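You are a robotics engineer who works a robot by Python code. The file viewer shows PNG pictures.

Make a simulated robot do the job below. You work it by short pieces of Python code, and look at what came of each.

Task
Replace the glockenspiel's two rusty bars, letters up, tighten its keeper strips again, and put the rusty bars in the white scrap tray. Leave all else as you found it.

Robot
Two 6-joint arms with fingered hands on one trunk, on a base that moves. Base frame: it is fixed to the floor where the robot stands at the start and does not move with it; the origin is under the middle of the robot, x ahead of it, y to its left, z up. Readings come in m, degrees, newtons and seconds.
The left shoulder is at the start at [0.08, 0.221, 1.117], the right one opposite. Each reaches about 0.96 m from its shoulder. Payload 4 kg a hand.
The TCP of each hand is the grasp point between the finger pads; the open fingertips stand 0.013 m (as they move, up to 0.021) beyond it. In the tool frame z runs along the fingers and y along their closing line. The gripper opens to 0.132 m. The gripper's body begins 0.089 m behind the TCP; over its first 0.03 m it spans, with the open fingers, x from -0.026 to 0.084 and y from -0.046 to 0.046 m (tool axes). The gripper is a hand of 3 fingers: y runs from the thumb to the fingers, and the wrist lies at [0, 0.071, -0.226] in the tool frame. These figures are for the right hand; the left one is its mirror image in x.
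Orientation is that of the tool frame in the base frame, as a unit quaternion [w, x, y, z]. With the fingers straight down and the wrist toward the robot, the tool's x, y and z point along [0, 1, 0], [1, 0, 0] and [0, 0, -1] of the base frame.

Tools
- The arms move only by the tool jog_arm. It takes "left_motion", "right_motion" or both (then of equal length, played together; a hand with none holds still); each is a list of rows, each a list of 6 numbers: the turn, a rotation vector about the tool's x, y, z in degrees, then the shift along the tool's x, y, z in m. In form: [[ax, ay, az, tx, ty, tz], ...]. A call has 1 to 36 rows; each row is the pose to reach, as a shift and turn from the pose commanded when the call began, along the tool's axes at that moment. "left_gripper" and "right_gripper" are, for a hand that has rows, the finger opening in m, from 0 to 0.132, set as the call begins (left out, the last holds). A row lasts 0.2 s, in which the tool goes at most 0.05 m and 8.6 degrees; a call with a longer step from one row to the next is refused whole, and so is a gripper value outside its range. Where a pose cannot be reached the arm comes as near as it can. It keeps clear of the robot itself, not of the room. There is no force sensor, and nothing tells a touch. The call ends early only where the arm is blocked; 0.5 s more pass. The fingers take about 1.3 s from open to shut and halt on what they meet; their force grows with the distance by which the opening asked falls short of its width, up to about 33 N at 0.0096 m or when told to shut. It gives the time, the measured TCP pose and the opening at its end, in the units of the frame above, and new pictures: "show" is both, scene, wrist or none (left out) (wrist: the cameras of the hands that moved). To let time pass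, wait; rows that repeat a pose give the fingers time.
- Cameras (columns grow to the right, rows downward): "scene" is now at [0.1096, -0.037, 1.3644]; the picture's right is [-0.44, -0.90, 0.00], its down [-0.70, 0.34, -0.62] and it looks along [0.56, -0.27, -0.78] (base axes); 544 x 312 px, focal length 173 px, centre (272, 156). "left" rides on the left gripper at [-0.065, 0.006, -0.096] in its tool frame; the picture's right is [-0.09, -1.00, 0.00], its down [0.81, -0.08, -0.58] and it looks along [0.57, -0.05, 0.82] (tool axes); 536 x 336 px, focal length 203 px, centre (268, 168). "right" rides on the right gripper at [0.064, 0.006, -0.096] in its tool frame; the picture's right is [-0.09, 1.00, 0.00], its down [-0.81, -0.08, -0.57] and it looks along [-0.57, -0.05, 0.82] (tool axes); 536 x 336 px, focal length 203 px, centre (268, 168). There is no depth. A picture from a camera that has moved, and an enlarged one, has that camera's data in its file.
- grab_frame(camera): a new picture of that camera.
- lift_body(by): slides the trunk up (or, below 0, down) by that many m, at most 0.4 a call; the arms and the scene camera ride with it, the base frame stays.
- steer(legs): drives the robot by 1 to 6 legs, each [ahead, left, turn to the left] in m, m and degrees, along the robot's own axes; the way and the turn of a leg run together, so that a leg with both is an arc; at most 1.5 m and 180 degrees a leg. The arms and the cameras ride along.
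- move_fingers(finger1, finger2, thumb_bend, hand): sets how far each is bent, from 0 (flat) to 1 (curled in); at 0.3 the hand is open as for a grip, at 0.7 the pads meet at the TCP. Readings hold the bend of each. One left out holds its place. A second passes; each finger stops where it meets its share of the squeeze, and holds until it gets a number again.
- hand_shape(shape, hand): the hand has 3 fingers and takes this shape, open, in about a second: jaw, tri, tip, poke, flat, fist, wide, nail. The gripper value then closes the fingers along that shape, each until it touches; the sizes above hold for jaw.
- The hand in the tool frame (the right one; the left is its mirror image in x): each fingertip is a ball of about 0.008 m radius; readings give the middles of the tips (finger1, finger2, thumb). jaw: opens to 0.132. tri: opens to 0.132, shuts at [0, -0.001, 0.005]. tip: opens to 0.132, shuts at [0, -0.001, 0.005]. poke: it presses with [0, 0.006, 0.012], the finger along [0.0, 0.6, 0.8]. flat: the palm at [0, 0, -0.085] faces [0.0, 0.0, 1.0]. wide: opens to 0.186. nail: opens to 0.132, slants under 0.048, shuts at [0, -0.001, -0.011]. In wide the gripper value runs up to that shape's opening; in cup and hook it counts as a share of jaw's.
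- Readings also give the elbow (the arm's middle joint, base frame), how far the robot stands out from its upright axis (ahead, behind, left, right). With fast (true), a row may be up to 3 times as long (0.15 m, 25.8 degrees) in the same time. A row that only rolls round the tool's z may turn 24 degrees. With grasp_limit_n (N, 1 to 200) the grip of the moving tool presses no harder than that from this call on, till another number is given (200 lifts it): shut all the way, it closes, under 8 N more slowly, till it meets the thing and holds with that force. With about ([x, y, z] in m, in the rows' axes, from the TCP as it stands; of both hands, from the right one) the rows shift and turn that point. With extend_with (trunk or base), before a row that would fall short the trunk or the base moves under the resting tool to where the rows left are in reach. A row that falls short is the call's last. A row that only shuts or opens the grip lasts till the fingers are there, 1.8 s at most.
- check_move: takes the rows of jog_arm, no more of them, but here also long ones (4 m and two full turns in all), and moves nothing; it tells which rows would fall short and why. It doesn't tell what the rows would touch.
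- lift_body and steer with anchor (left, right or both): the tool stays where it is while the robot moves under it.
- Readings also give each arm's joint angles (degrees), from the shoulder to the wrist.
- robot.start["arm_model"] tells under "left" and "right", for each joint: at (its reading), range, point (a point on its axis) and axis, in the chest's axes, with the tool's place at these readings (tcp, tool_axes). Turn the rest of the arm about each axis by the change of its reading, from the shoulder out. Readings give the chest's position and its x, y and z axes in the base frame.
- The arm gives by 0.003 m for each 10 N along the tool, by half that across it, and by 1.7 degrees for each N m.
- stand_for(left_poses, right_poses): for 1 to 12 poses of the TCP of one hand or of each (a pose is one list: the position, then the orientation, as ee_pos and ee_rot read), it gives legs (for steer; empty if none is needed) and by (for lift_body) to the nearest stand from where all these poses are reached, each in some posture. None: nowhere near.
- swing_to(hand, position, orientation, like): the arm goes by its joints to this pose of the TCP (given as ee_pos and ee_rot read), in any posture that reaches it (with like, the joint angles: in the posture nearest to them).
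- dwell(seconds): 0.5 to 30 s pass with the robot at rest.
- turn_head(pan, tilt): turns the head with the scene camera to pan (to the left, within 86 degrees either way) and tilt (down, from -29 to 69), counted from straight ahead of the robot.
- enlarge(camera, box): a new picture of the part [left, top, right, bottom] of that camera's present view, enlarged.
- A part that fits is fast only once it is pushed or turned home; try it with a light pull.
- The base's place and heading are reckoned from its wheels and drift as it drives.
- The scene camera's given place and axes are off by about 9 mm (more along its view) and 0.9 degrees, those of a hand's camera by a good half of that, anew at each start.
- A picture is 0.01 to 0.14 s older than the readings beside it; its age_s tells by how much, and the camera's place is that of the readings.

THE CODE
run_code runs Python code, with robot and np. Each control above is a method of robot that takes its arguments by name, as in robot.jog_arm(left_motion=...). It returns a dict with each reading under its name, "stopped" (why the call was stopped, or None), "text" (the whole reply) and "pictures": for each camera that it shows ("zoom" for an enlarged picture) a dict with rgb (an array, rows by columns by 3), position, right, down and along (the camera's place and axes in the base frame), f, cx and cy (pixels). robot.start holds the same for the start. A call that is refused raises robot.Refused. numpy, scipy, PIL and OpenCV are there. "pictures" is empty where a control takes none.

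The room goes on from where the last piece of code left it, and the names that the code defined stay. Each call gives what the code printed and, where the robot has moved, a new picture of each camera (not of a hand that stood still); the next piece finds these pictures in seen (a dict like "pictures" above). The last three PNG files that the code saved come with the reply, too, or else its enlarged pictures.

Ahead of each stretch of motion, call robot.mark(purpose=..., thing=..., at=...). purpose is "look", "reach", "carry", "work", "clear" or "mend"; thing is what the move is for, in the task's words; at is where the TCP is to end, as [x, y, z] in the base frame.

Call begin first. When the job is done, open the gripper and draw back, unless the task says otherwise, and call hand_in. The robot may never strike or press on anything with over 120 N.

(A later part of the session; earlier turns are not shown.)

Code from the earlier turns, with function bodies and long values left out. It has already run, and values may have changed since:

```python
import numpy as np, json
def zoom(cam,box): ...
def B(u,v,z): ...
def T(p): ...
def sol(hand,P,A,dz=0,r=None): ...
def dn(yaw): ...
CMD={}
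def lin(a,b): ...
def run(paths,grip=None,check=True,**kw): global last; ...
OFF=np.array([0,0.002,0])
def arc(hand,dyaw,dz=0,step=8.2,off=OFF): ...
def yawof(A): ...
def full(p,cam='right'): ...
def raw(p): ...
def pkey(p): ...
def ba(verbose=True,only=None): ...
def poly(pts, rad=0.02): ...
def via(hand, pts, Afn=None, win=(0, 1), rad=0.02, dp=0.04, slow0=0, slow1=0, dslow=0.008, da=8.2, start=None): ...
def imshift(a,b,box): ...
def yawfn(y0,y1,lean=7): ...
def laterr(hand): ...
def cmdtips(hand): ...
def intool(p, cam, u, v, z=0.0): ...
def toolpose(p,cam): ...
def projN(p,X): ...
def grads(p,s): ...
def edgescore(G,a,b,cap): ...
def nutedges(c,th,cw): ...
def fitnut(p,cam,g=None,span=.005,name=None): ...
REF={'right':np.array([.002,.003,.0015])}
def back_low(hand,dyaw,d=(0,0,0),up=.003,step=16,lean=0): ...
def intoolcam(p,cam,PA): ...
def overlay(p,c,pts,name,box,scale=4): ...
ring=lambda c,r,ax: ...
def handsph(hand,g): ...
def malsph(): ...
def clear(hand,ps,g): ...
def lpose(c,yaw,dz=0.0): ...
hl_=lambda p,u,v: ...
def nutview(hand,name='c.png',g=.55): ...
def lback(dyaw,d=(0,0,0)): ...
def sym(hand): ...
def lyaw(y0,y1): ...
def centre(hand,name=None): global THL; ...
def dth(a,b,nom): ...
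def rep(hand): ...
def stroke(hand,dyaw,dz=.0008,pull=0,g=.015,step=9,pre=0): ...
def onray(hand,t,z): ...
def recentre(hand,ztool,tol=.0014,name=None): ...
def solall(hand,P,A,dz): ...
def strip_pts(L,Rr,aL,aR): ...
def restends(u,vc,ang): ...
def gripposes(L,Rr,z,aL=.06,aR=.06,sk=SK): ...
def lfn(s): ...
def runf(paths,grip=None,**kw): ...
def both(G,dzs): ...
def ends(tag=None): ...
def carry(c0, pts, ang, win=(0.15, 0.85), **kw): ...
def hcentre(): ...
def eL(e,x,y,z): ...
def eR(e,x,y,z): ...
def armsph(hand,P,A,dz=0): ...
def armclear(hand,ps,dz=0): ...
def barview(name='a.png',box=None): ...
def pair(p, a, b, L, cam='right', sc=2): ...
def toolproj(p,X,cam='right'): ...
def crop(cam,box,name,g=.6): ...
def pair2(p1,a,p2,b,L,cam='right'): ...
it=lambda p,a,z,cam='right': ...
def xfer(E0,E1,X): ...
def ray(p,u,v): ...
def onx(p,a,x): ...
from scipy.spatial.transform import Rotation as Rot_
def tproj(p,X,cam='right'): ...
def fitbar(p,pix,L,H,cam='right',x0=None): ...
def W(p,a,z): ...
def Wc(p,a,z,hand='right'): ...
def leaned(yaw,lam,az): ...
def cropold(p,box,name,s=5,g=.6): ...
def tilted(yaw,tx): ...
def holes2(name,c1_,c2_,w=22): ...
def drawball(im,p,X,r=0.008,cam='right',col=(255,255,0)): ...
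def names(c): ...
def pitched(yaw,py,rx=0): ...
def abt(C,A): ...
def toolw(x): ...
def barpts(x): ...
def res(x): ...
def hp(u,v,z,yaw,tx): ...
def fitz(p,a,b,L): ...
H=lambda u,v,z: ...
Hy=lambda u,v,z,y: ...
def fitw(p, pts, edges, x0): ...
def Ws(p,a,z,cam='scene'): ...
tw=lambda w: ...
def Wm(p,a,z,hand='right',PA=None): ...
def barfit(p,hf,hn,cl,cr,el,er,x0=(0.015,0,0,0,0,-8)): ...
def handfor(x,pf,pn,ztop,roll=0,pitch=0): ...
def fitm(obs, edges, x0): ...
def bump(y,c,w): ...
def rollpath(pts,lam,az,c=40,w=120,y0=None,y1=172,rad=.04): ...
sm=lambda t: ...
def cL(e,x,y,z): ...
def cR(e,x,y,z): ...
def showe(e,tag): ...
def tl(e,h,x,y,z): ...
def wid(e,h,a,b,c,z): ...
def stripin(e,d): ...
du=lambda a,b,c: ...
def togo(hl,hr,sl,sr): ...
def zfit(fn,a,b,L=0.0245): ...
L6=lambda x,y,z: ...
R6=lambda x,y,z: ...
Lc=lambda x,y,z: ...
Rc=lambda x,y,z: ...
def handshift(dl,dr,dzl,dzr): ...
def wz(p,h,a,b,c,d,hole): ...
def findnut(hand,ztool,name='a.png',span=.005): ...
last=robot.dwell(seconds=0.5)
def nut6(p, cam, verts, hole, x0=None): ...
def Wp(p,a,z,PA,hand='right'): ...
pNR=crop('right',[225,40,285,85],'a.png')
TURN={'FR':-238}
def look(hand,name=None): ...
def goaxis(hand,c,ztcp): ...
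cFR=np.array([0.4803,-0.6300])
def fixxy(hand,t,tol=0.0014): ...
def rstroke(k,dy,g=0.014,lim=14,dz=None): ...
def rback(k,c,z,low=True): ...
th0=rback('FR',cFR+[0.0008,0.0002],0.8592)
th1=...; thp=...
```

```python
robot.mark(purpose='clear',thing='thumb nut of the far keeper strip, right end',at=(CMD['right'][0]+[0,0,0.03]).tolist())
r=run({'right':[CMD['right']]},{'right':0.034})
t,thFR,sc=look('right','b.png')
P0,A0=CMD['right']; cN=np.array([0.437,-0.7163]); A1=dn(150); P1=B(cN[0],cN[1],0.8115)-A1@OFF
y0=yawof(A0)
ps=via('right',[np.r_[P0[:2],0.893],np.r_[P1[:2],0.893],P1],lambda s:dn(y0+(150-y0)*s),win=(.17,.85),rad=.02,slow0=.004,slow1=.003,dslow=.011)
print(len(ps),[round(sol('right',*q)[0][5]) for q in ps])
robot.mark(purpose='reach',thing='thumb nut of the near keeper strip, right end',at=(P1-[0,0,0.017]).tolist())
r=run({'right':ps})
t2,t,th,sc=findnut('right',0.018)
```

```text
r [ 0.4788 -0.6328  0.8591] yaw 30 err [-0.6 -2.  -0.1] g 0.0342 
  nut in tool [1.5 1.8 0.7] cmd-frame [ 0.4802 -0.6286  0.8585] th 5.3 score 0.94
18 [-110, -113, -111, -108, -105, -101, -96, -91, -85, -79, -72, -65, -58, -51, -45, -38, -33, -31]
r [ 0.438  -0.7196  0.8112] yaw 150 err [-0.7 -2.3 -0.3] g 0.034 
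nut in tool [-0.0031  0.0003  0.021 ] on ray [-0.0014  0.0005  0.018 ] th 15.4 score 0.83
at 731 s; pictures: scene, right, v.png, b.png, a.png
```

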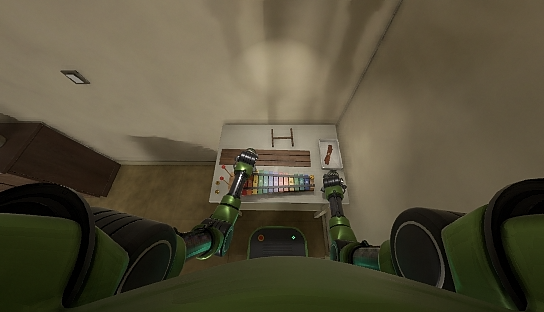

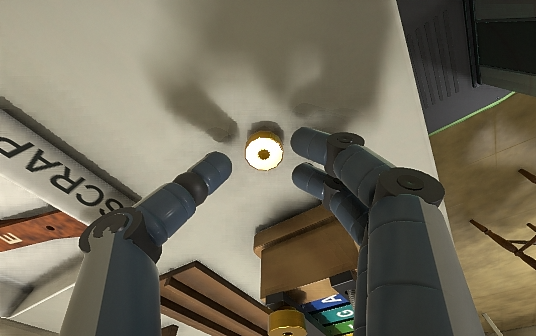

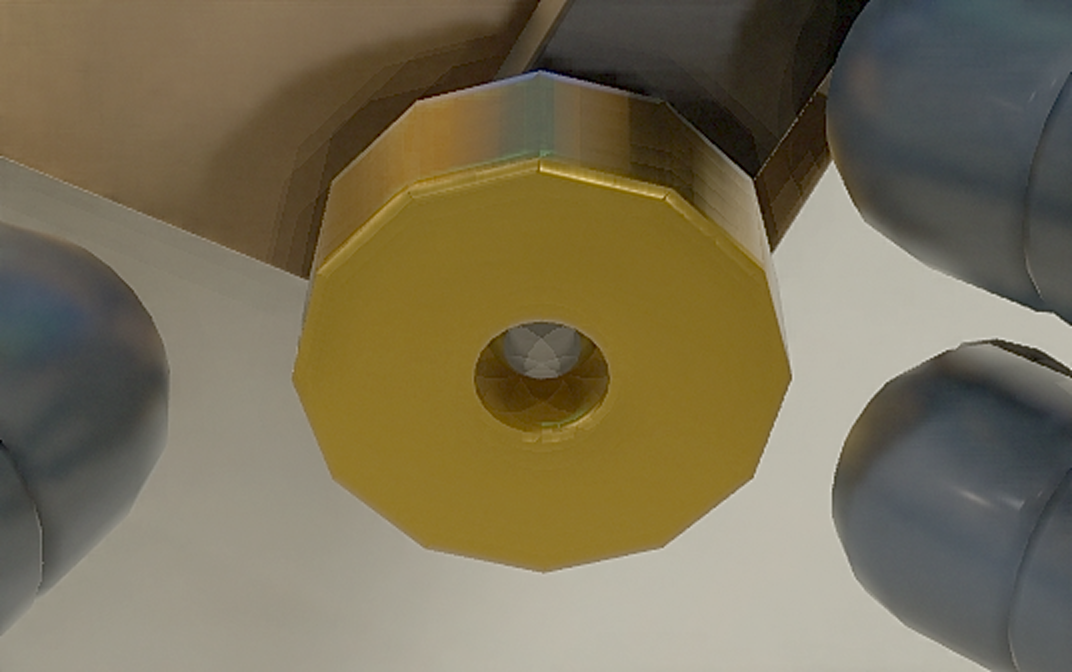

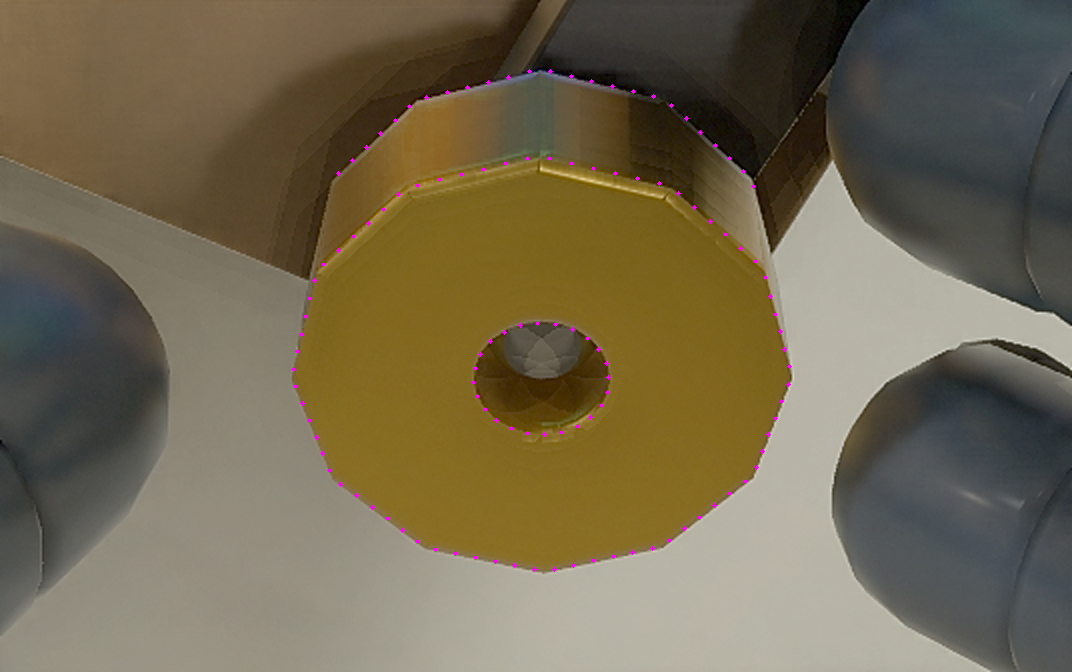

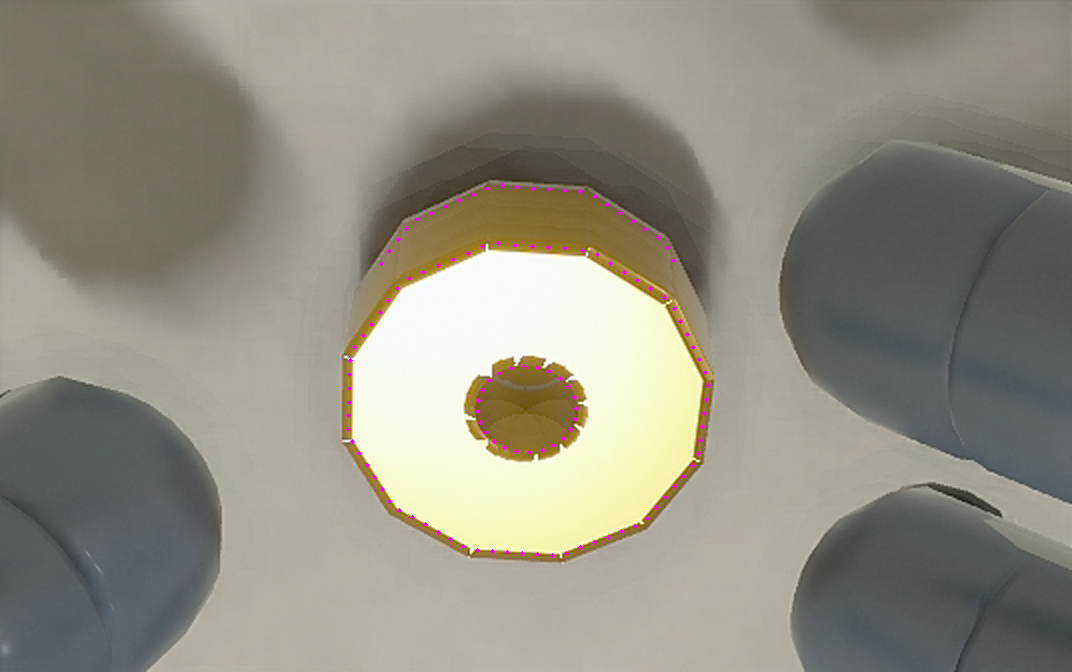

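```python
P,A=CMD['right']; tt_=onray('right',t,0.0175); d=A@np.r_[tt_[:2]-REF['right'][:2],0]; d[2]=0
Pg=P+d+[0,0,-0.0168]
r=run({'right':[(P+d+[0,0,-0.006],A),(Pg+[0,0,0.003],A),(Pg,A)]})
r=run({'right':[CMD['right']]},{'right':0.014},grasp_limit_n=8)
print(last['right_fingertips'])
tN,th,sc=look('right','a.png')
```

```text
r [ 0.4398 -0.7165  0.7957] yaw 150 err [-0.7 -0.1  1. ] g 0.0339 
r [ 0.4398 -0.7165  0.7959] yaw 150 err [-0.7 -0.1  1.2] g 0.0181 
[[0.0116, 0.0169, 0.0051], [-0.0124, 0.0161, 0.005], [-0.0003, -0.019, 0.0047]]
  nut in tool [1.  0.4 1.1] cmd-frame [ 0.4395 -0.7171  0.7936] th 15.2 score 0.84
at 733 s; pictures: scene, right, v.png, a.png
```

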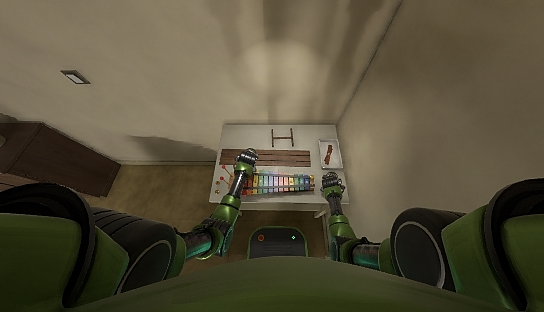

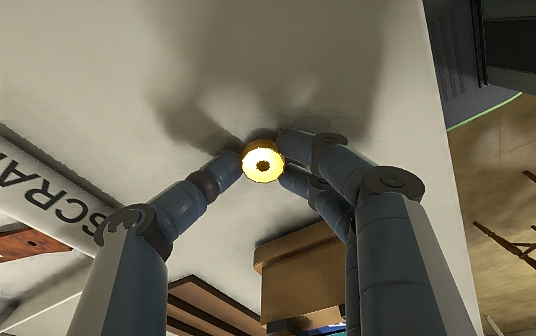

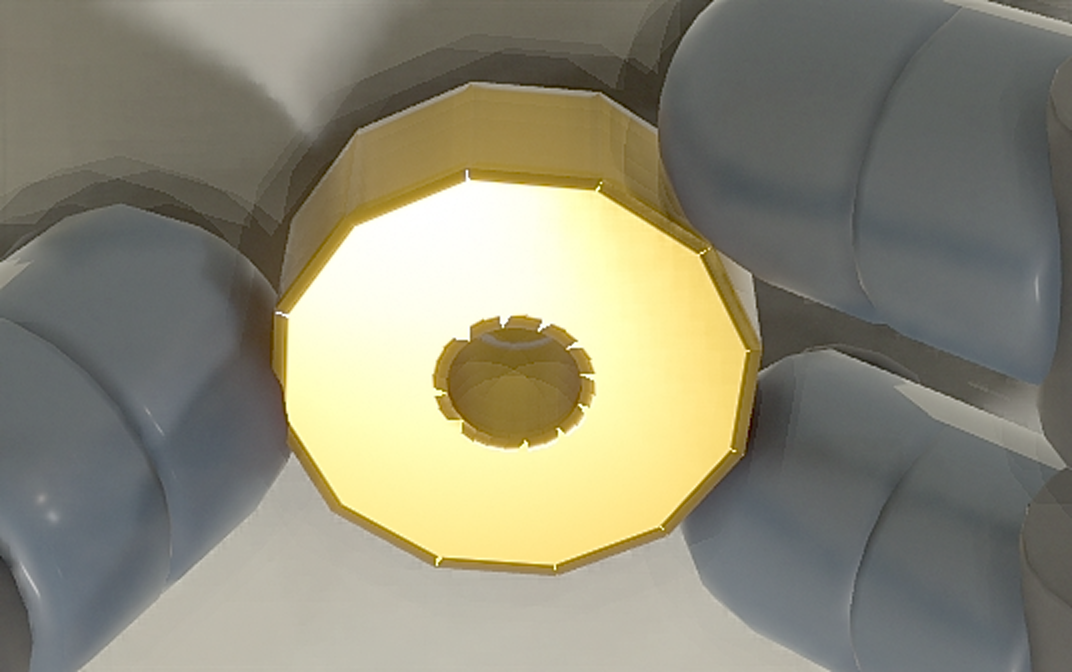

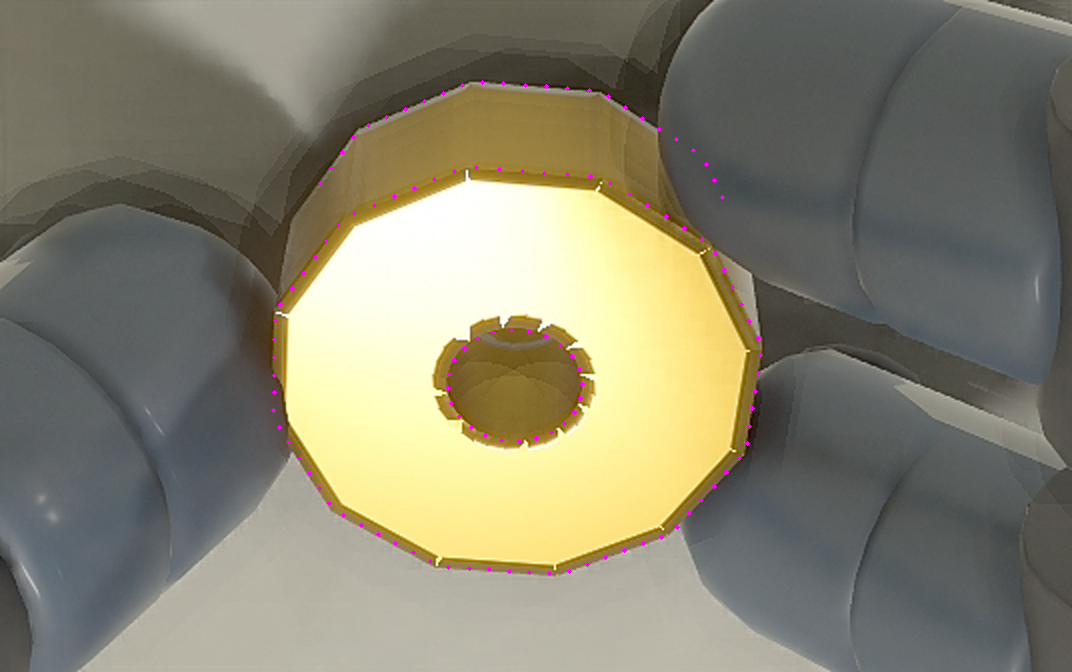

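```python
PNR=(B(0.4822,-0.6309,0.8726),dn(88))
sN=Wp(pNR,(511,360),0.852,PNR); k1=Wp(pNR,(102,185),0.841,PNR)-sN; k2=Wp(pNR,(199,597),0.841,PNR)-sN; print(sN,k1,k2)
sNR=np.array([0.4324,-0.6288])
P0,A=CMD['right']; Pt=B(sNR[0],sNR[1],0.8735)-A@tN
ps=via('right',[np.r_[P0[:2],0.886],np.r_[Pt[:2],0.886],Pt],None,rad=.015,dp=.03,slow0=.005,slow1=.004,dslow=.006)
robot.mark(purpose='carry',thing='thumb nut of the near keeper strip, right end',at=(Pt-[0,0,0.012]).tolist())
r=run({'right':ps})
print(last['right_fingertips'])
tN2,th,sc=look('right')
pH=crop('right',[215,105,315,175],'a.png')
```

```text
[ 0.432 -0.629  0.852] [-0.0061 -0.0145 -0.011 ] [ 0.0079 -0.0141 -0.011 ]
r [ 0.4335 -0.6297  0.8748] yaw 150 err [ 0.2 -1.6  0.2] g 0.0176 
[[0.0116, 0.0156, 0.005], [-0.0117, 0.0148, 0.0045], [0.0006, -0.0172, 0.0024]]
  nut in tool [-2.8  0.7  6.2] cmd-frame [ 0.4341 -0.6253  0.8684] th 15.5 score 0.66
at 735 s; pictures: scene, right, v.png, a.png
```

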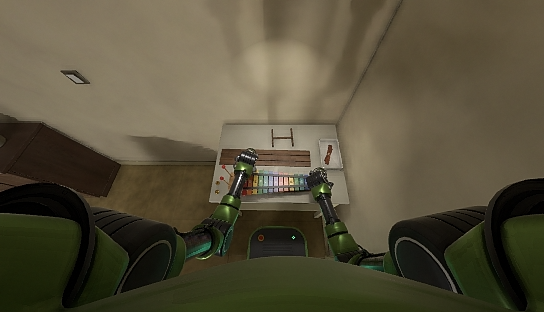

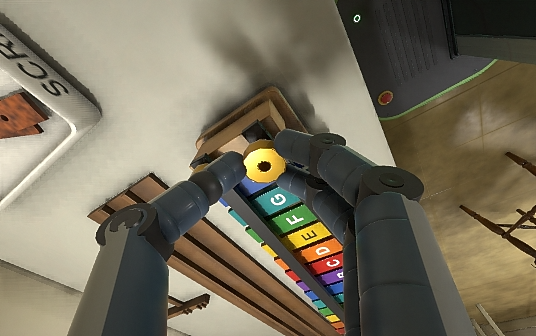

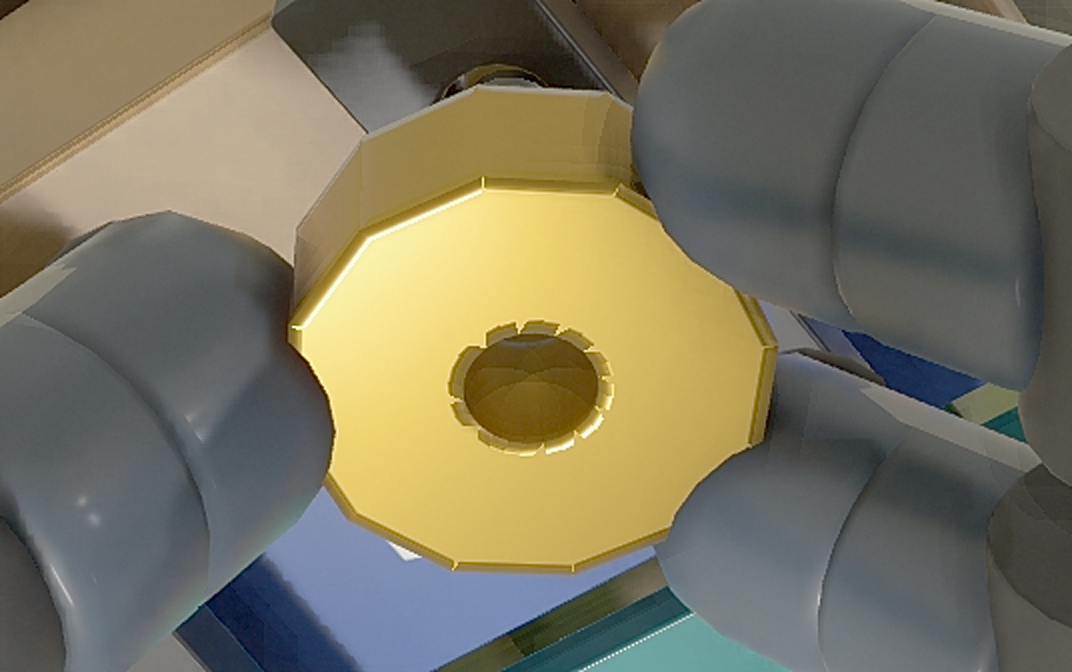

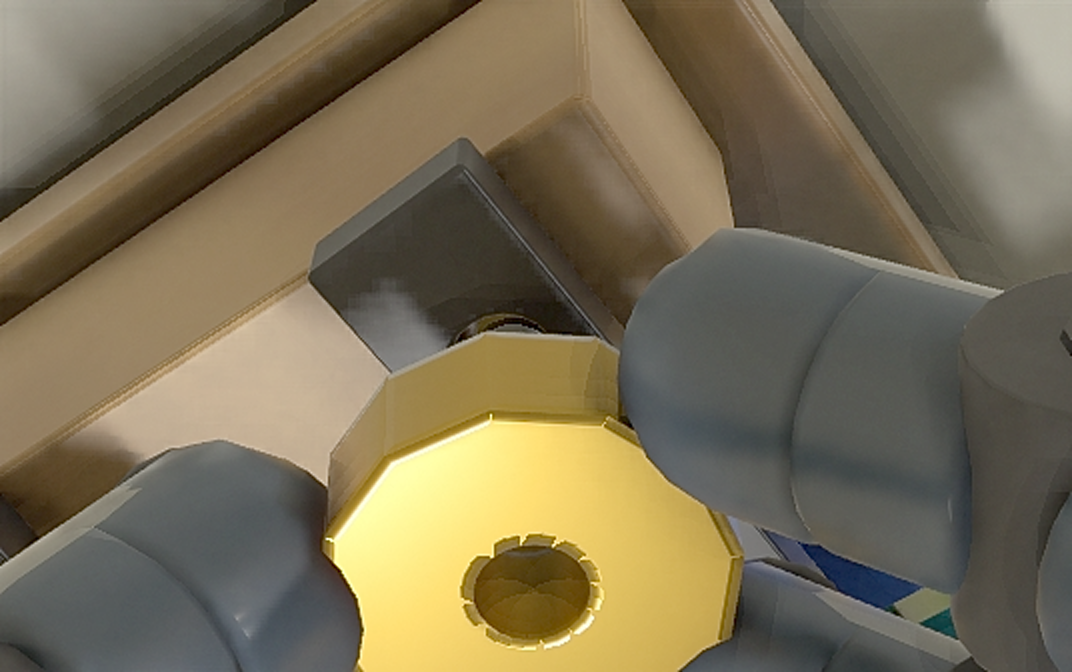

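```python
pv=nutview('right','v.png')
x6=nut6(pv,'right',[(0,0,(573,573)),(1,0,(453,571)),(2,0,(352,521)),(4,0,(290,327)),(5,0,(360,234)),(6,0,(484,178)),(7,0,(617,185)),(9,0,(778,347)),(10,0,(764,443)),(6,1,(479,85)),(7,1,(611,93)),(5,1,(361,138))],(531,387),np.array([0,.002,0,0,0,-10.]))
P,A=CMD['right']; Rn=Rot_.from_rotvec(np.radians([x6[3],x6[4],0])).as_matrix()
print('top',T(P+A@x6[:3]),'bottom',T(P+A@(x6[:3]+Rn@[0,0,0.0138])))
for z in (0.841,0.843,0.845):
    a,b=Wc(pH,(461,163),z),Wc(pH,(307,277),z); print(z,np.linalg.norm(a-b),a-k1,b-k2)
```

```text
nut [0.9 1.3 0.7] tilt about x,y [3.  2.6] phase -5.1 res [ 3. -0.  1. -1. -2. -1.  0. -0.  0. -2. -1.  1.  3. -0.  1. -2. -3.  4. -1.  0. -5. -1.  2. -1.  1.  5.]
top [ 0.4317 -0.6283  0.8739] bottom [ 0.4321 -0.6292  0.8601]
0.841 0.013977238412011579 [ 0.4344 -0.6277  0.852 ] [ 0.4344 -0.6276  0.852 ]
0.843 0.013756743341987544 [ 0.4338 -0.6283  0.854 ] [ 0.4336 -0.6282  0.854 ]
0.845 0.013536248271963737 [ 0.4333 -0.6289  0.856 ] [ 0.4328 -0.6288  0.856 ]
at 735 s; pictures: v.png
```

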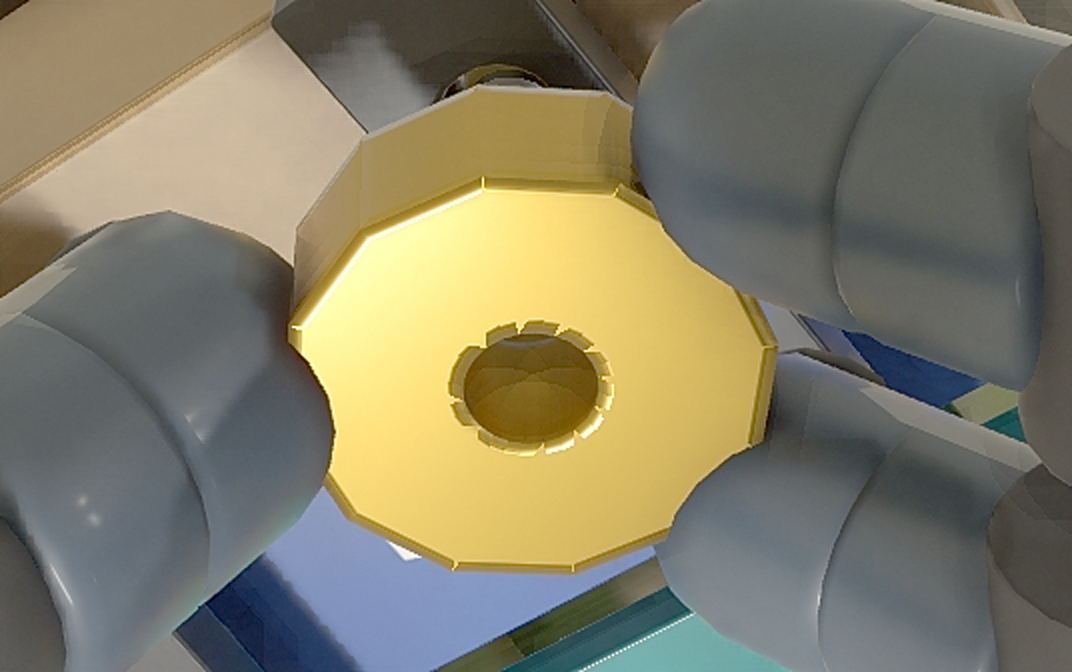

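```python
P,A=CMD['right']; P1=P+du(0.002,0.0012,0)
r=run({'right':[(P1+[0,0,-z],A) for z in (0.002,0.0055,0.009,0.012,0.0148)]})
print(last['right_fingertips'])
tN3,th0,sc=look('right','a.png')
```

```text
r [ 0.4355 -0.6285  0.8603] yaw 150 err [ 0.2 -1.5  0.5] g 0.0188 
[[0.0119, 0.0158, 0.0039], [-0.0118, 0.0128, 0.0044], [0.0006, -0.0172, 0.0024]]
  nut in tool [-0.4 -0.1  3.2] cmd-frame [ 0.4355 -0.6266  0.8566] th 14.6 score 0.73
at 737 s; pictures: scene, right, v.png, a.png
```

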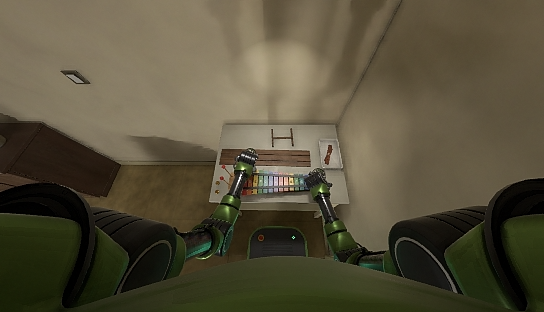

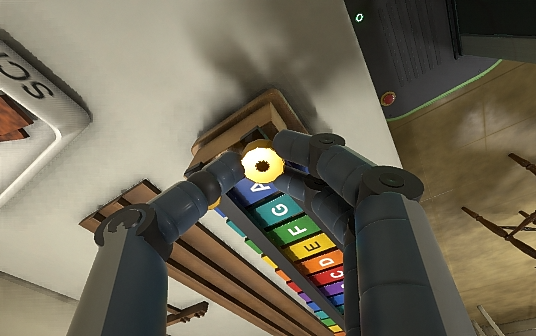

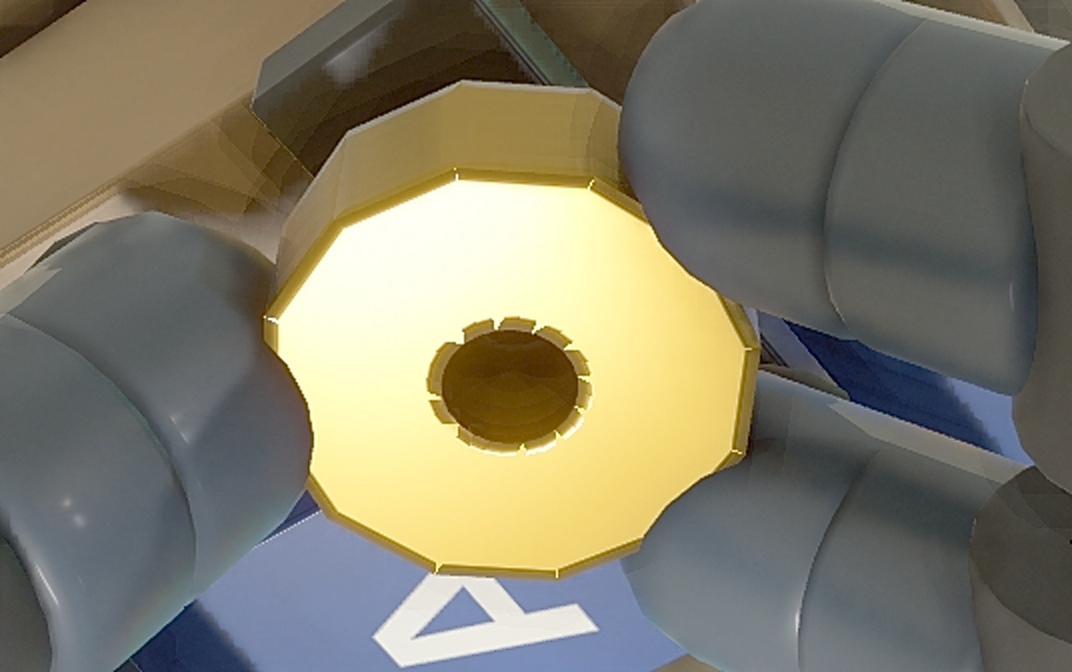

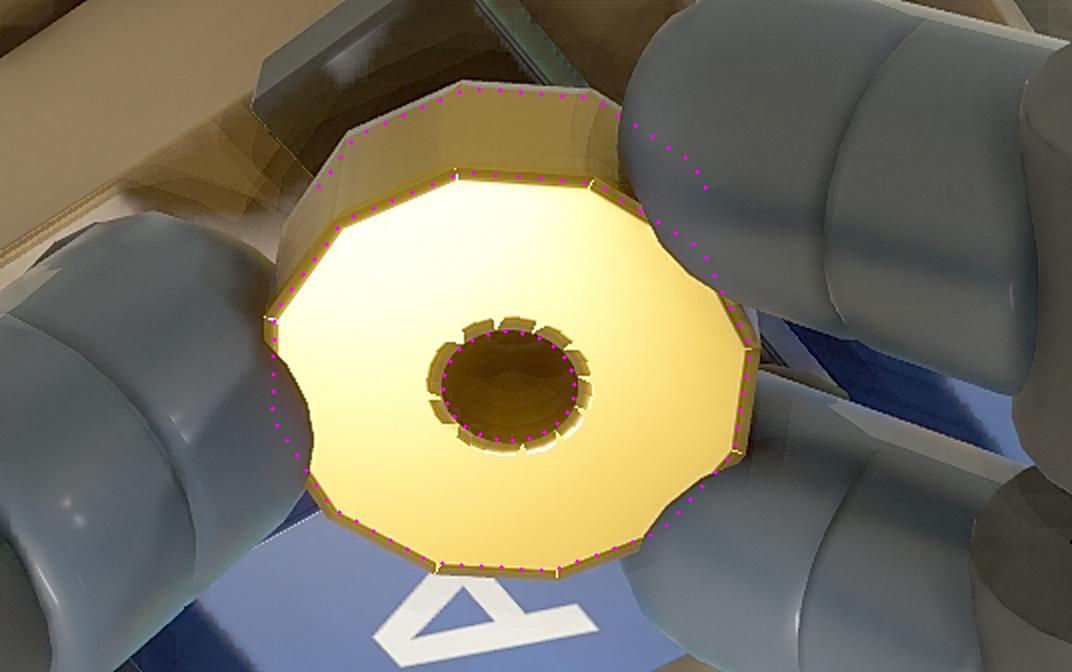

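```python
pz=crop('right',[250,152,278,176],'a.png',.35)
print(onray('right',tN3,0.0))
```

```text
[0.0017 0.0002 0.    ]
at 737 s; pictures: a.png
```

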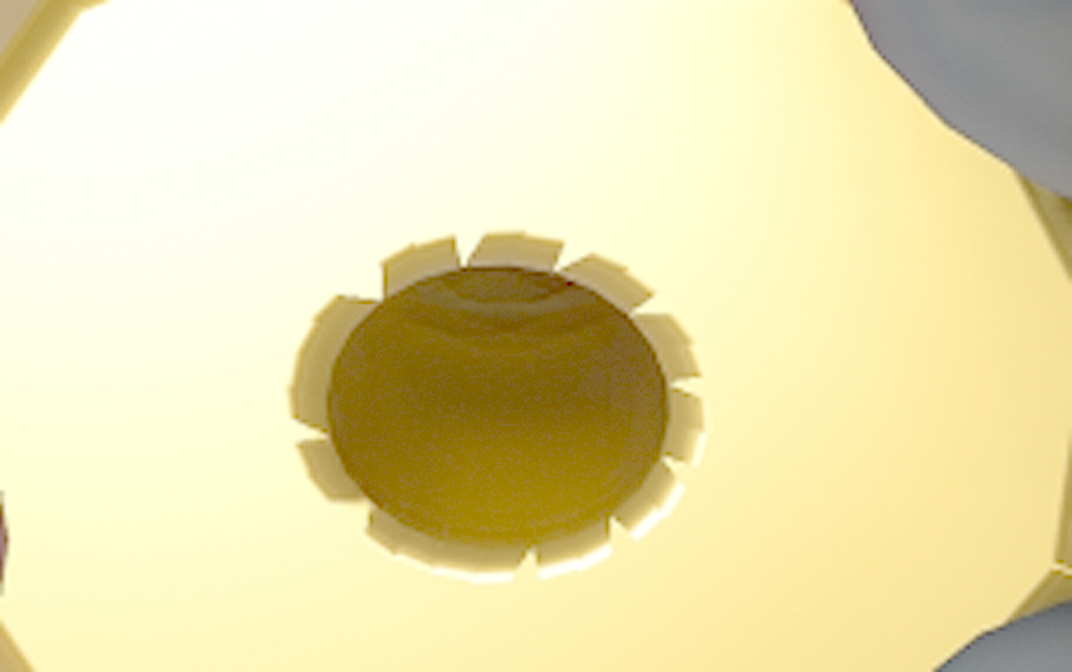

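```python
robot.mark(purpose='work',thing='thumb nut of the near keeper strip, right end',at=(CMD['right'][0]-[0,0,0.002]).tolist())
P,A=CMD['right']; off=np.array([0.0013,0.0007,0]); cNR=T(P+A@np.array([0.0017,0.0002,0]))[:2]; print(cNR)
ps=[(p-[0,0,0.001],a) for p,a in arc('right',-300,dz=-0.0008,step=8.58,off=off)]
r=run({'right':ps},grasp_limit_n=11); TURN['NR']=-300
print(last['right_fingertips'])
tN4,th1,sc=look('right'); print('turned',dth(th0,th1,-297))
P,A=CMD['right']
r=run({'right':[(P+[0,0,0.0025],A),(P+[0,0,0.0045],A)]})
tN5,th1,sc=look('right','a.png')
pz=crop('right',[250,150,278,174],'b.png',.35)
```

```text
[ 0.4343 -0.6283]
r [ 0.4343 -0.6271  0.8588] yaw -150 err [ 0.3 -0.9  0.8] g 0.0175 
[[0.0119, 0.0158, 0.0039], [-0.0119, 0.0139, 0.0057], [-0.0005, -0.0158, 0.0029]]
  nut in tool [ 1.6  1.2 -1.4] cmd-frame [ 0.4338 -0.6282  0.8594] th 19.7 score 0.78
turned -294.92351124572224
r [ 0.4333 -0.6283  0.8594] yaw -150 err [-0.7 -2.  -3.1] g 0.0176 
  nut in tool [ 1.7  0.7 -0.3] cmd-frame [ 0.4342 -0.628   0.8628] th 17.7 score 0.75
at 745 s; pictures: scene, right, v.png, a.png, b.png
```

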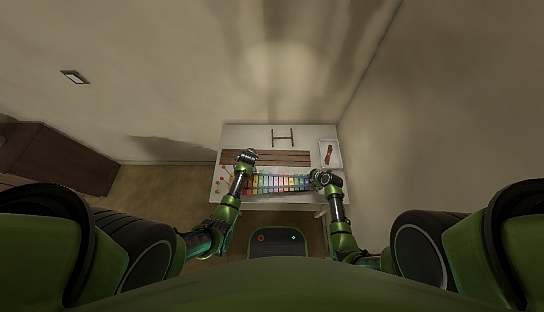

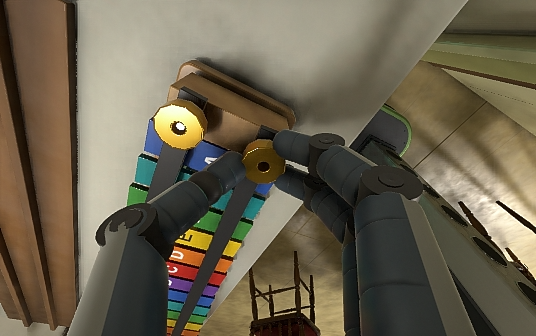

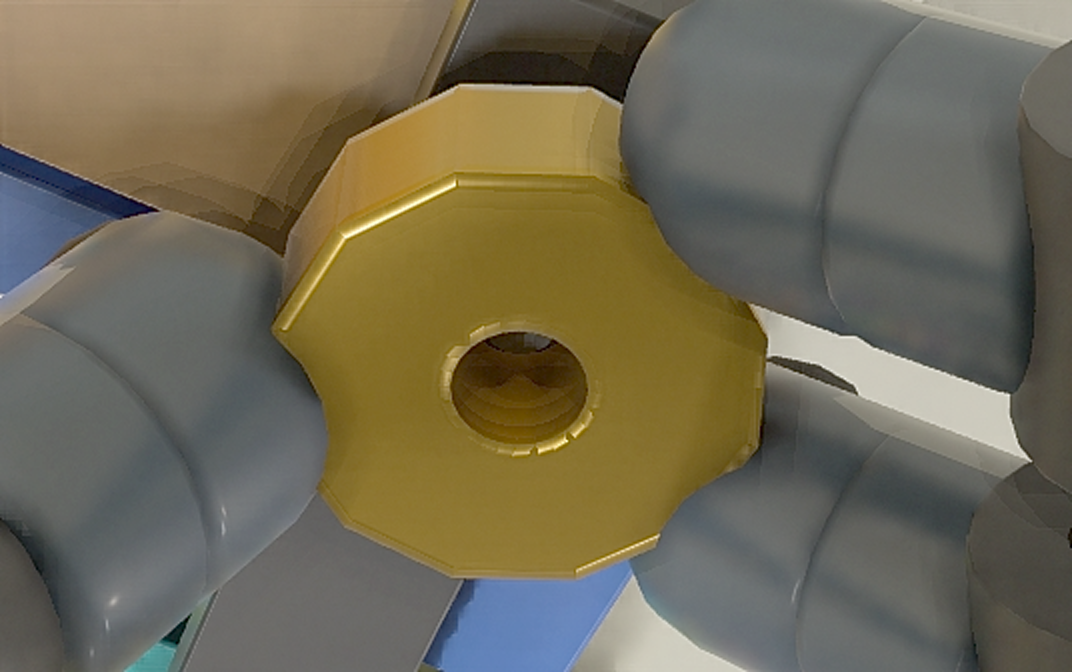

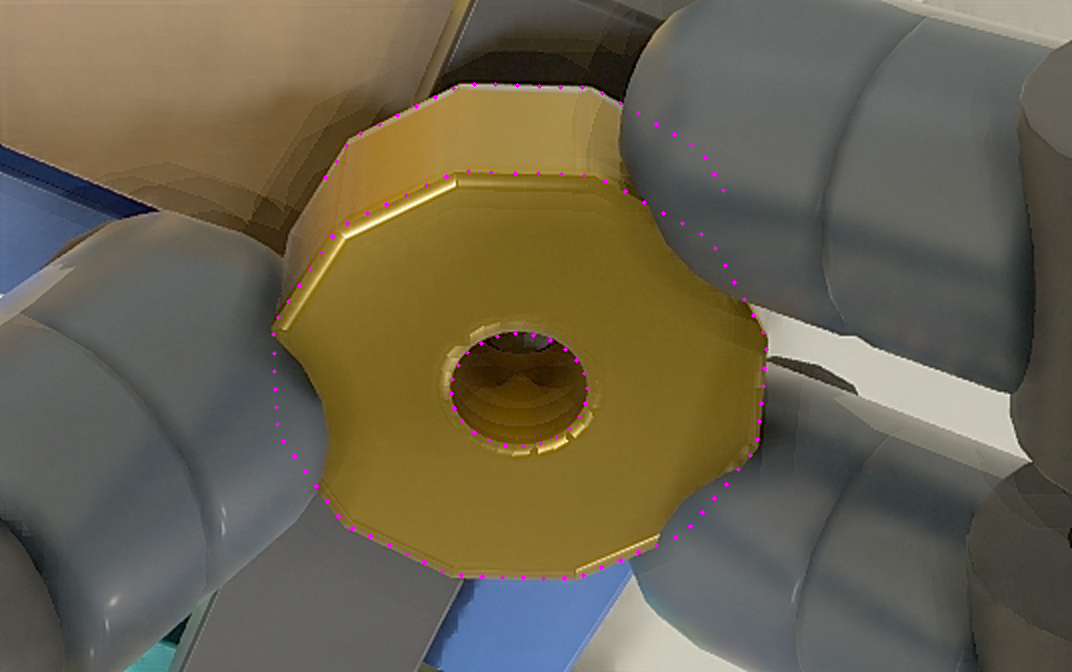

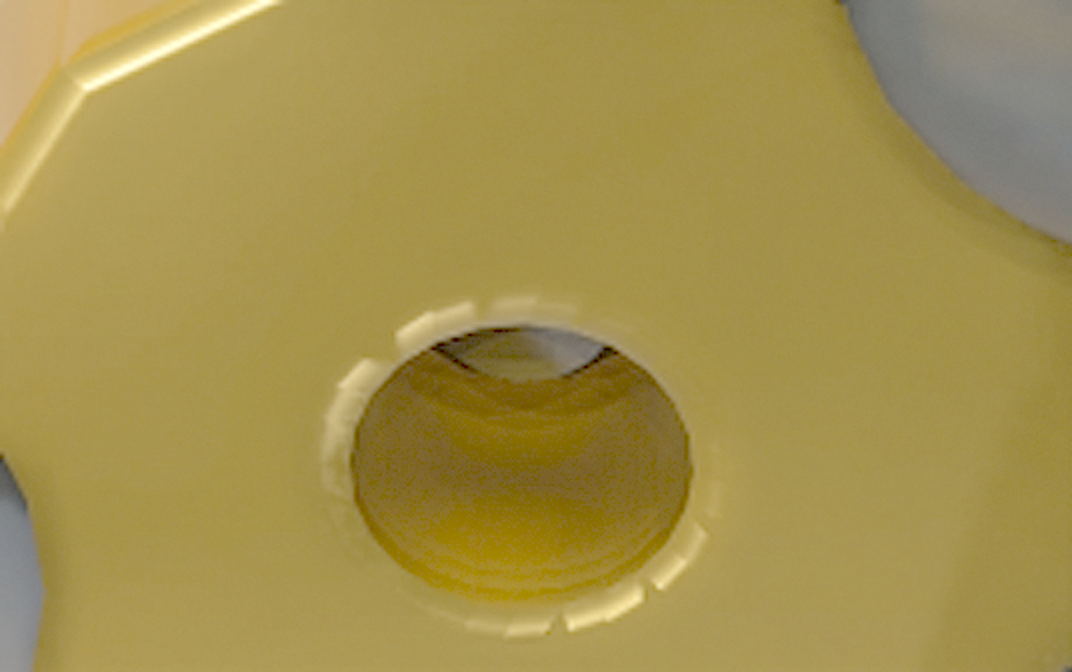

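```python
cNR=np.array([0.4340,-0.6282])
for i in range(3):
    th0=rback('NR',cNR,0.8586,low=False)
    rstroke('NR',-300)
    t,th1,sc=look('right'); print('  turned',dth(th0,th1,-294),TURN)
    assert sc>0.5
pz=crop('right',[250,152,278,176],'b.png',.35)
```

```text
r [ 0.4349 -0.6304  0.8573] yaw 150 err [-0.8 -1.2 -1.3] g 0.0342 
  nut in tool [-2.   1.3  0.9] cmd-frame [ 0.4356 -0.6268  0.8577] th 17.9 score 0.84
r [ 0.4361 -0.6281  0.8598] yaw 150 err [-1.2 -1.   1.2] g 0.0342 
r [ 0.437  -0.6292  0.8587] yaw -150 err [-0.3 -4.1  0.9] g 0.0191 
  tips [[0.0127, 0.0143, 0.0036], [-0.0126, 0.0176, 0.0057], [0.0001, -0.0149, 0.0023]]
  nut in tool [-1.3  3.3 -2. ] cmd-frame [ 0.4338 -0.6257  0.8598] th 18.1 score 0.79
  turned -299.8025465173323 {'FR': -1558, 'NR': -600}
r [ 0.4337 -0.6302  0.8586] yaw 150 err [-2.1 -1.   0. ] g 0.0347 
  nut in tool [-0.4  1.1 -0.7] cmd-frame [ 0.435  -0.6284  0.8593] th 21.9 score 0.85
r [ 0.4309 -0.6233  0.8579] yaw -150 err [-4.8  3.9  0.1] g 0.0155 
  tips [[0.012, 0.013, 0.0049], [-0.0117, 0.0148, 0.0051], [0.0006, -0.0186, 0.0041]]
  nut in tool [-1.7 -4.3  0.6] cmd-frame [ 0.4386 -0.6236  0.8572] th 22.0 score 0.30
  turned -299.91615731514634 {'FR': -1558, 'NR': -900}
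Traceback (most recent call last):
  File "code314", line 6, in <module>
    assert sc>0.5
           ^^^^^^
AssertionError
at 774 s; pictures: scene, right, a.png, v.png
```

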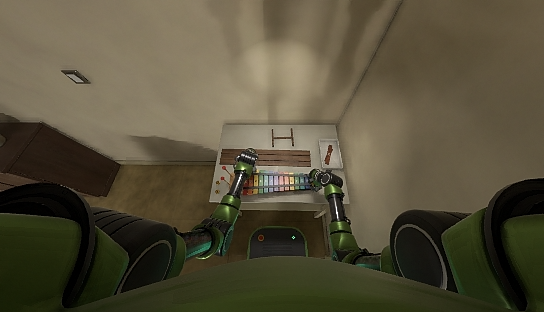

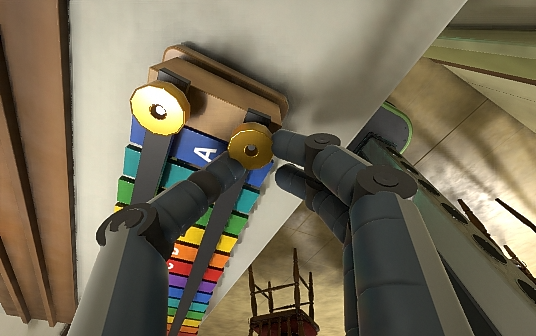

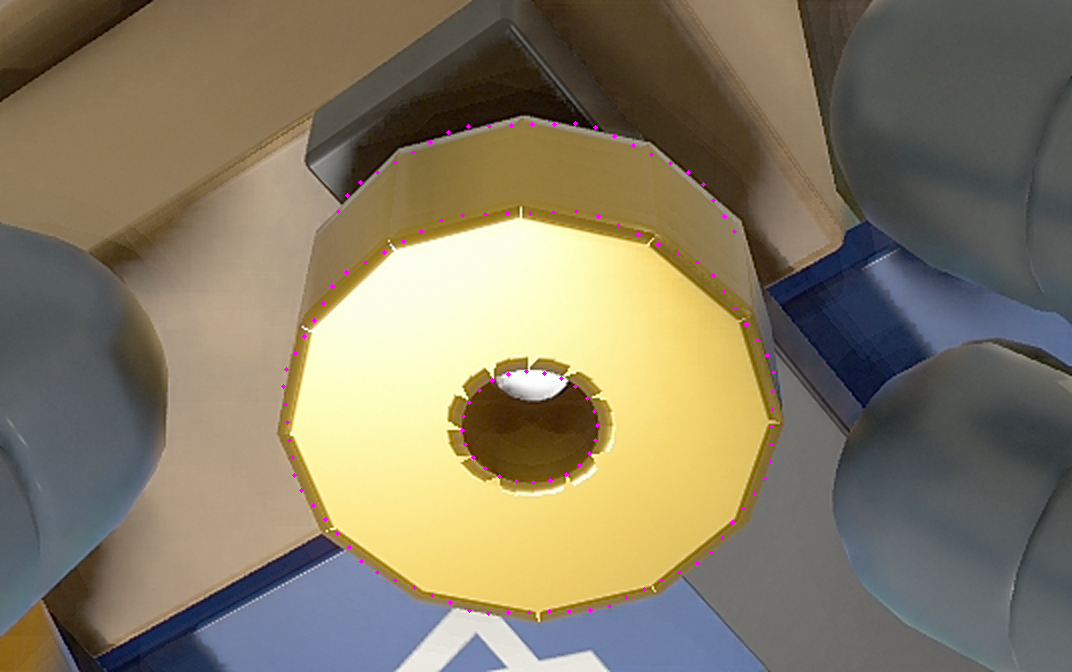

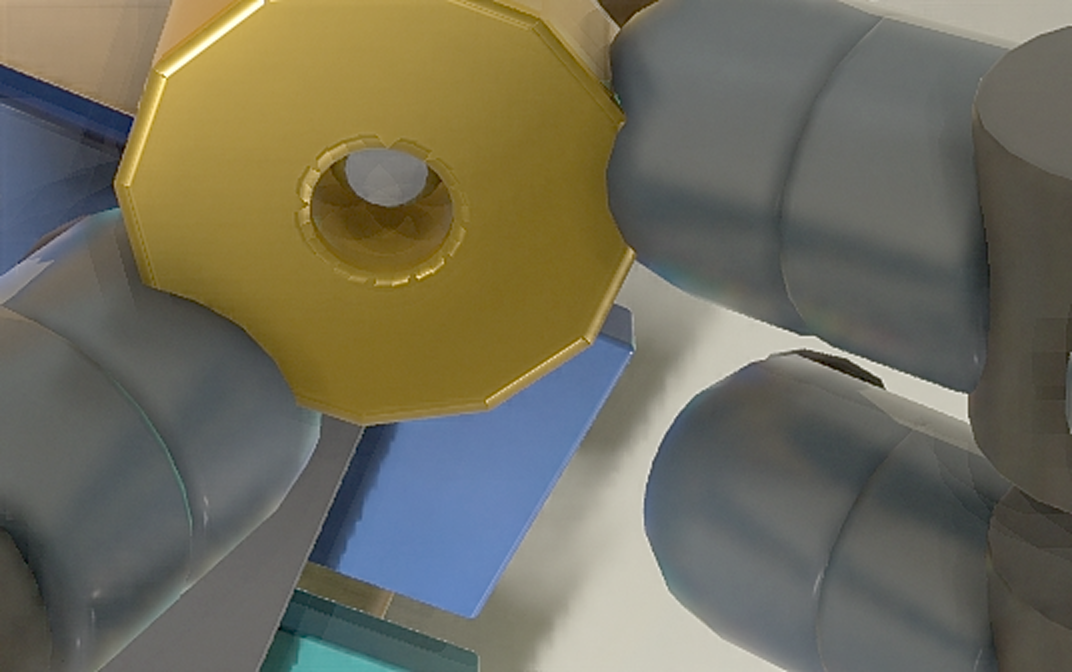

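```python
pz=crop('right',[120,40,330,200],'a.png')
p=zoom('right',[205,110,301,180]); t,X,th,sc=fitnut(p,'right',g=np.array([0.012,-0.005,0.0]),name='b.png'); print(t,T(X),th,sc)
pS3=crop('scene',[205,160,355,205],'c.png')
print(last['right_joint angles'],last['right_bend'])
```

```text
[ 0.0123 -0.0047 -0.0004] [ 0.4419 -0.6299  0.8582] 25.57917218256442 0.7799615994699612
[4.6, -12.9, 0.0, 87.4, 32.2, -45.1, 128.3] [0.67, 0.66, 0.65]
at 774 s; pictures: a.png, b.png, c.png
```

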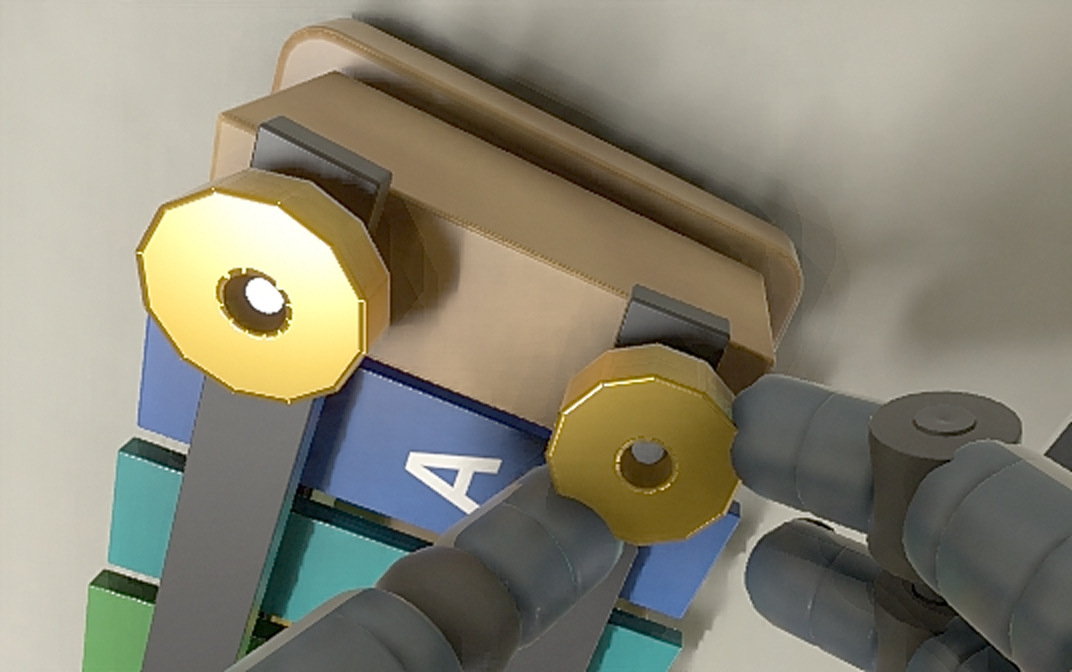

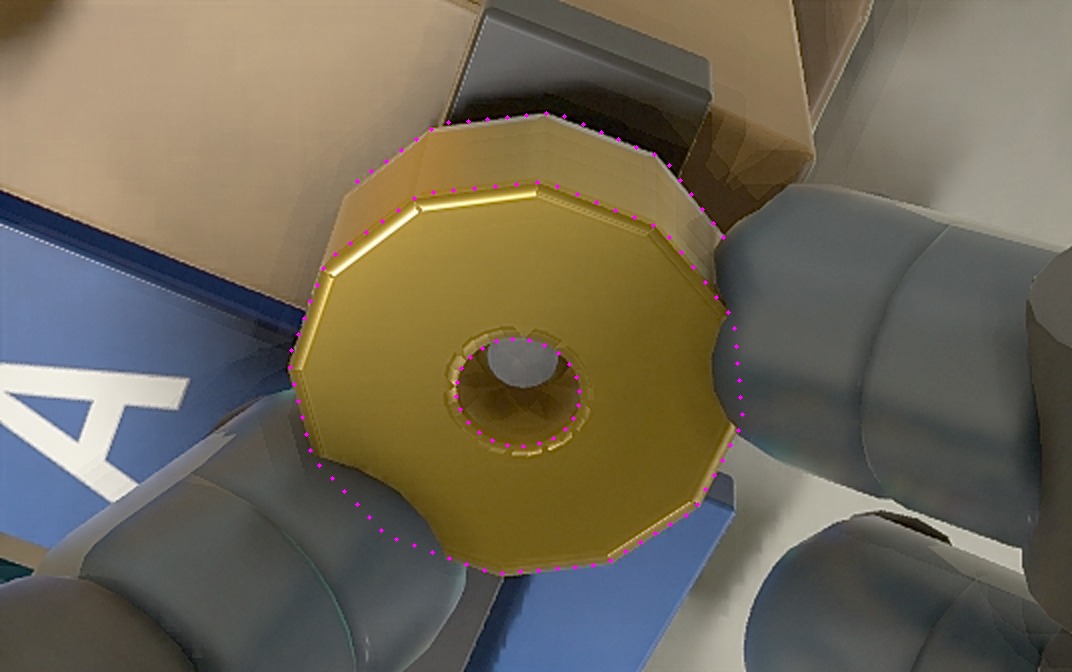

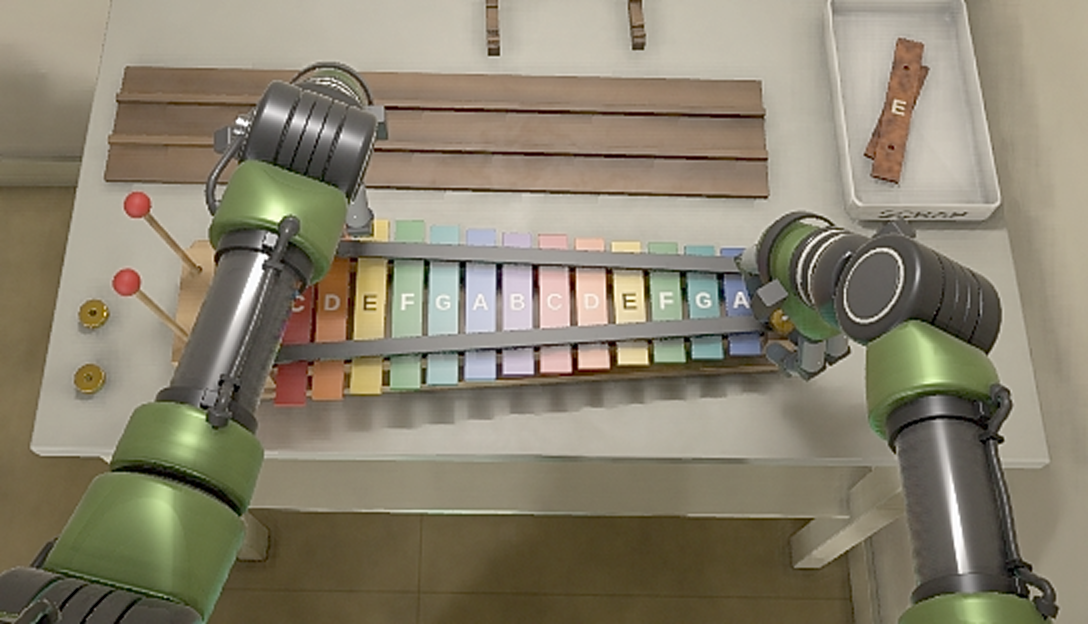

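```python
robot.mark(purpose='mend',thing='thumb nut of the near keeper strip, right end',at=B(0.442,-0.63,0.86).tolist())
r=run({'right':[CMD['right']]},{'right':0.036})
p=zoom('right',[205,110,311,185]); t,X,th,sc=fitnut(p,'right',g=np.array([0.006,-0.003,0.0]),name='b.png'); P,A=CMD['right']; print(t,T(X),T(P+A@t),th,sc)
assert sc>0.7
cNR=T(P+A@t)[:2]+[0.0005,0]
th0=rback('NR',cNR,0.8602,low=False)
```

```text
r [ 0.4362 -0.6288  0.858 ] yaw -150 err [ 0.5 -1.6  0.2] g 0.0367 
[ 0.0057 -0.0039 -0.0007] [ 0.4411 -0.6301  0.8579] [ 0.442  -0.6302  0.8585] 25.341677874189305 0.9065690836979571
r [ 0.444  -0.6313  0.8599] yaw 150 err [-0.2 -0.1 -0.3] g 0.0344 
  nut in tool [-0.7  1.4  5. ] cmd-frame [ 0.4434 -0.6299  0.8552] th 24.2 score 0.81
at 779 s; pictures: scene, right, b.png, v.png, a.png
```

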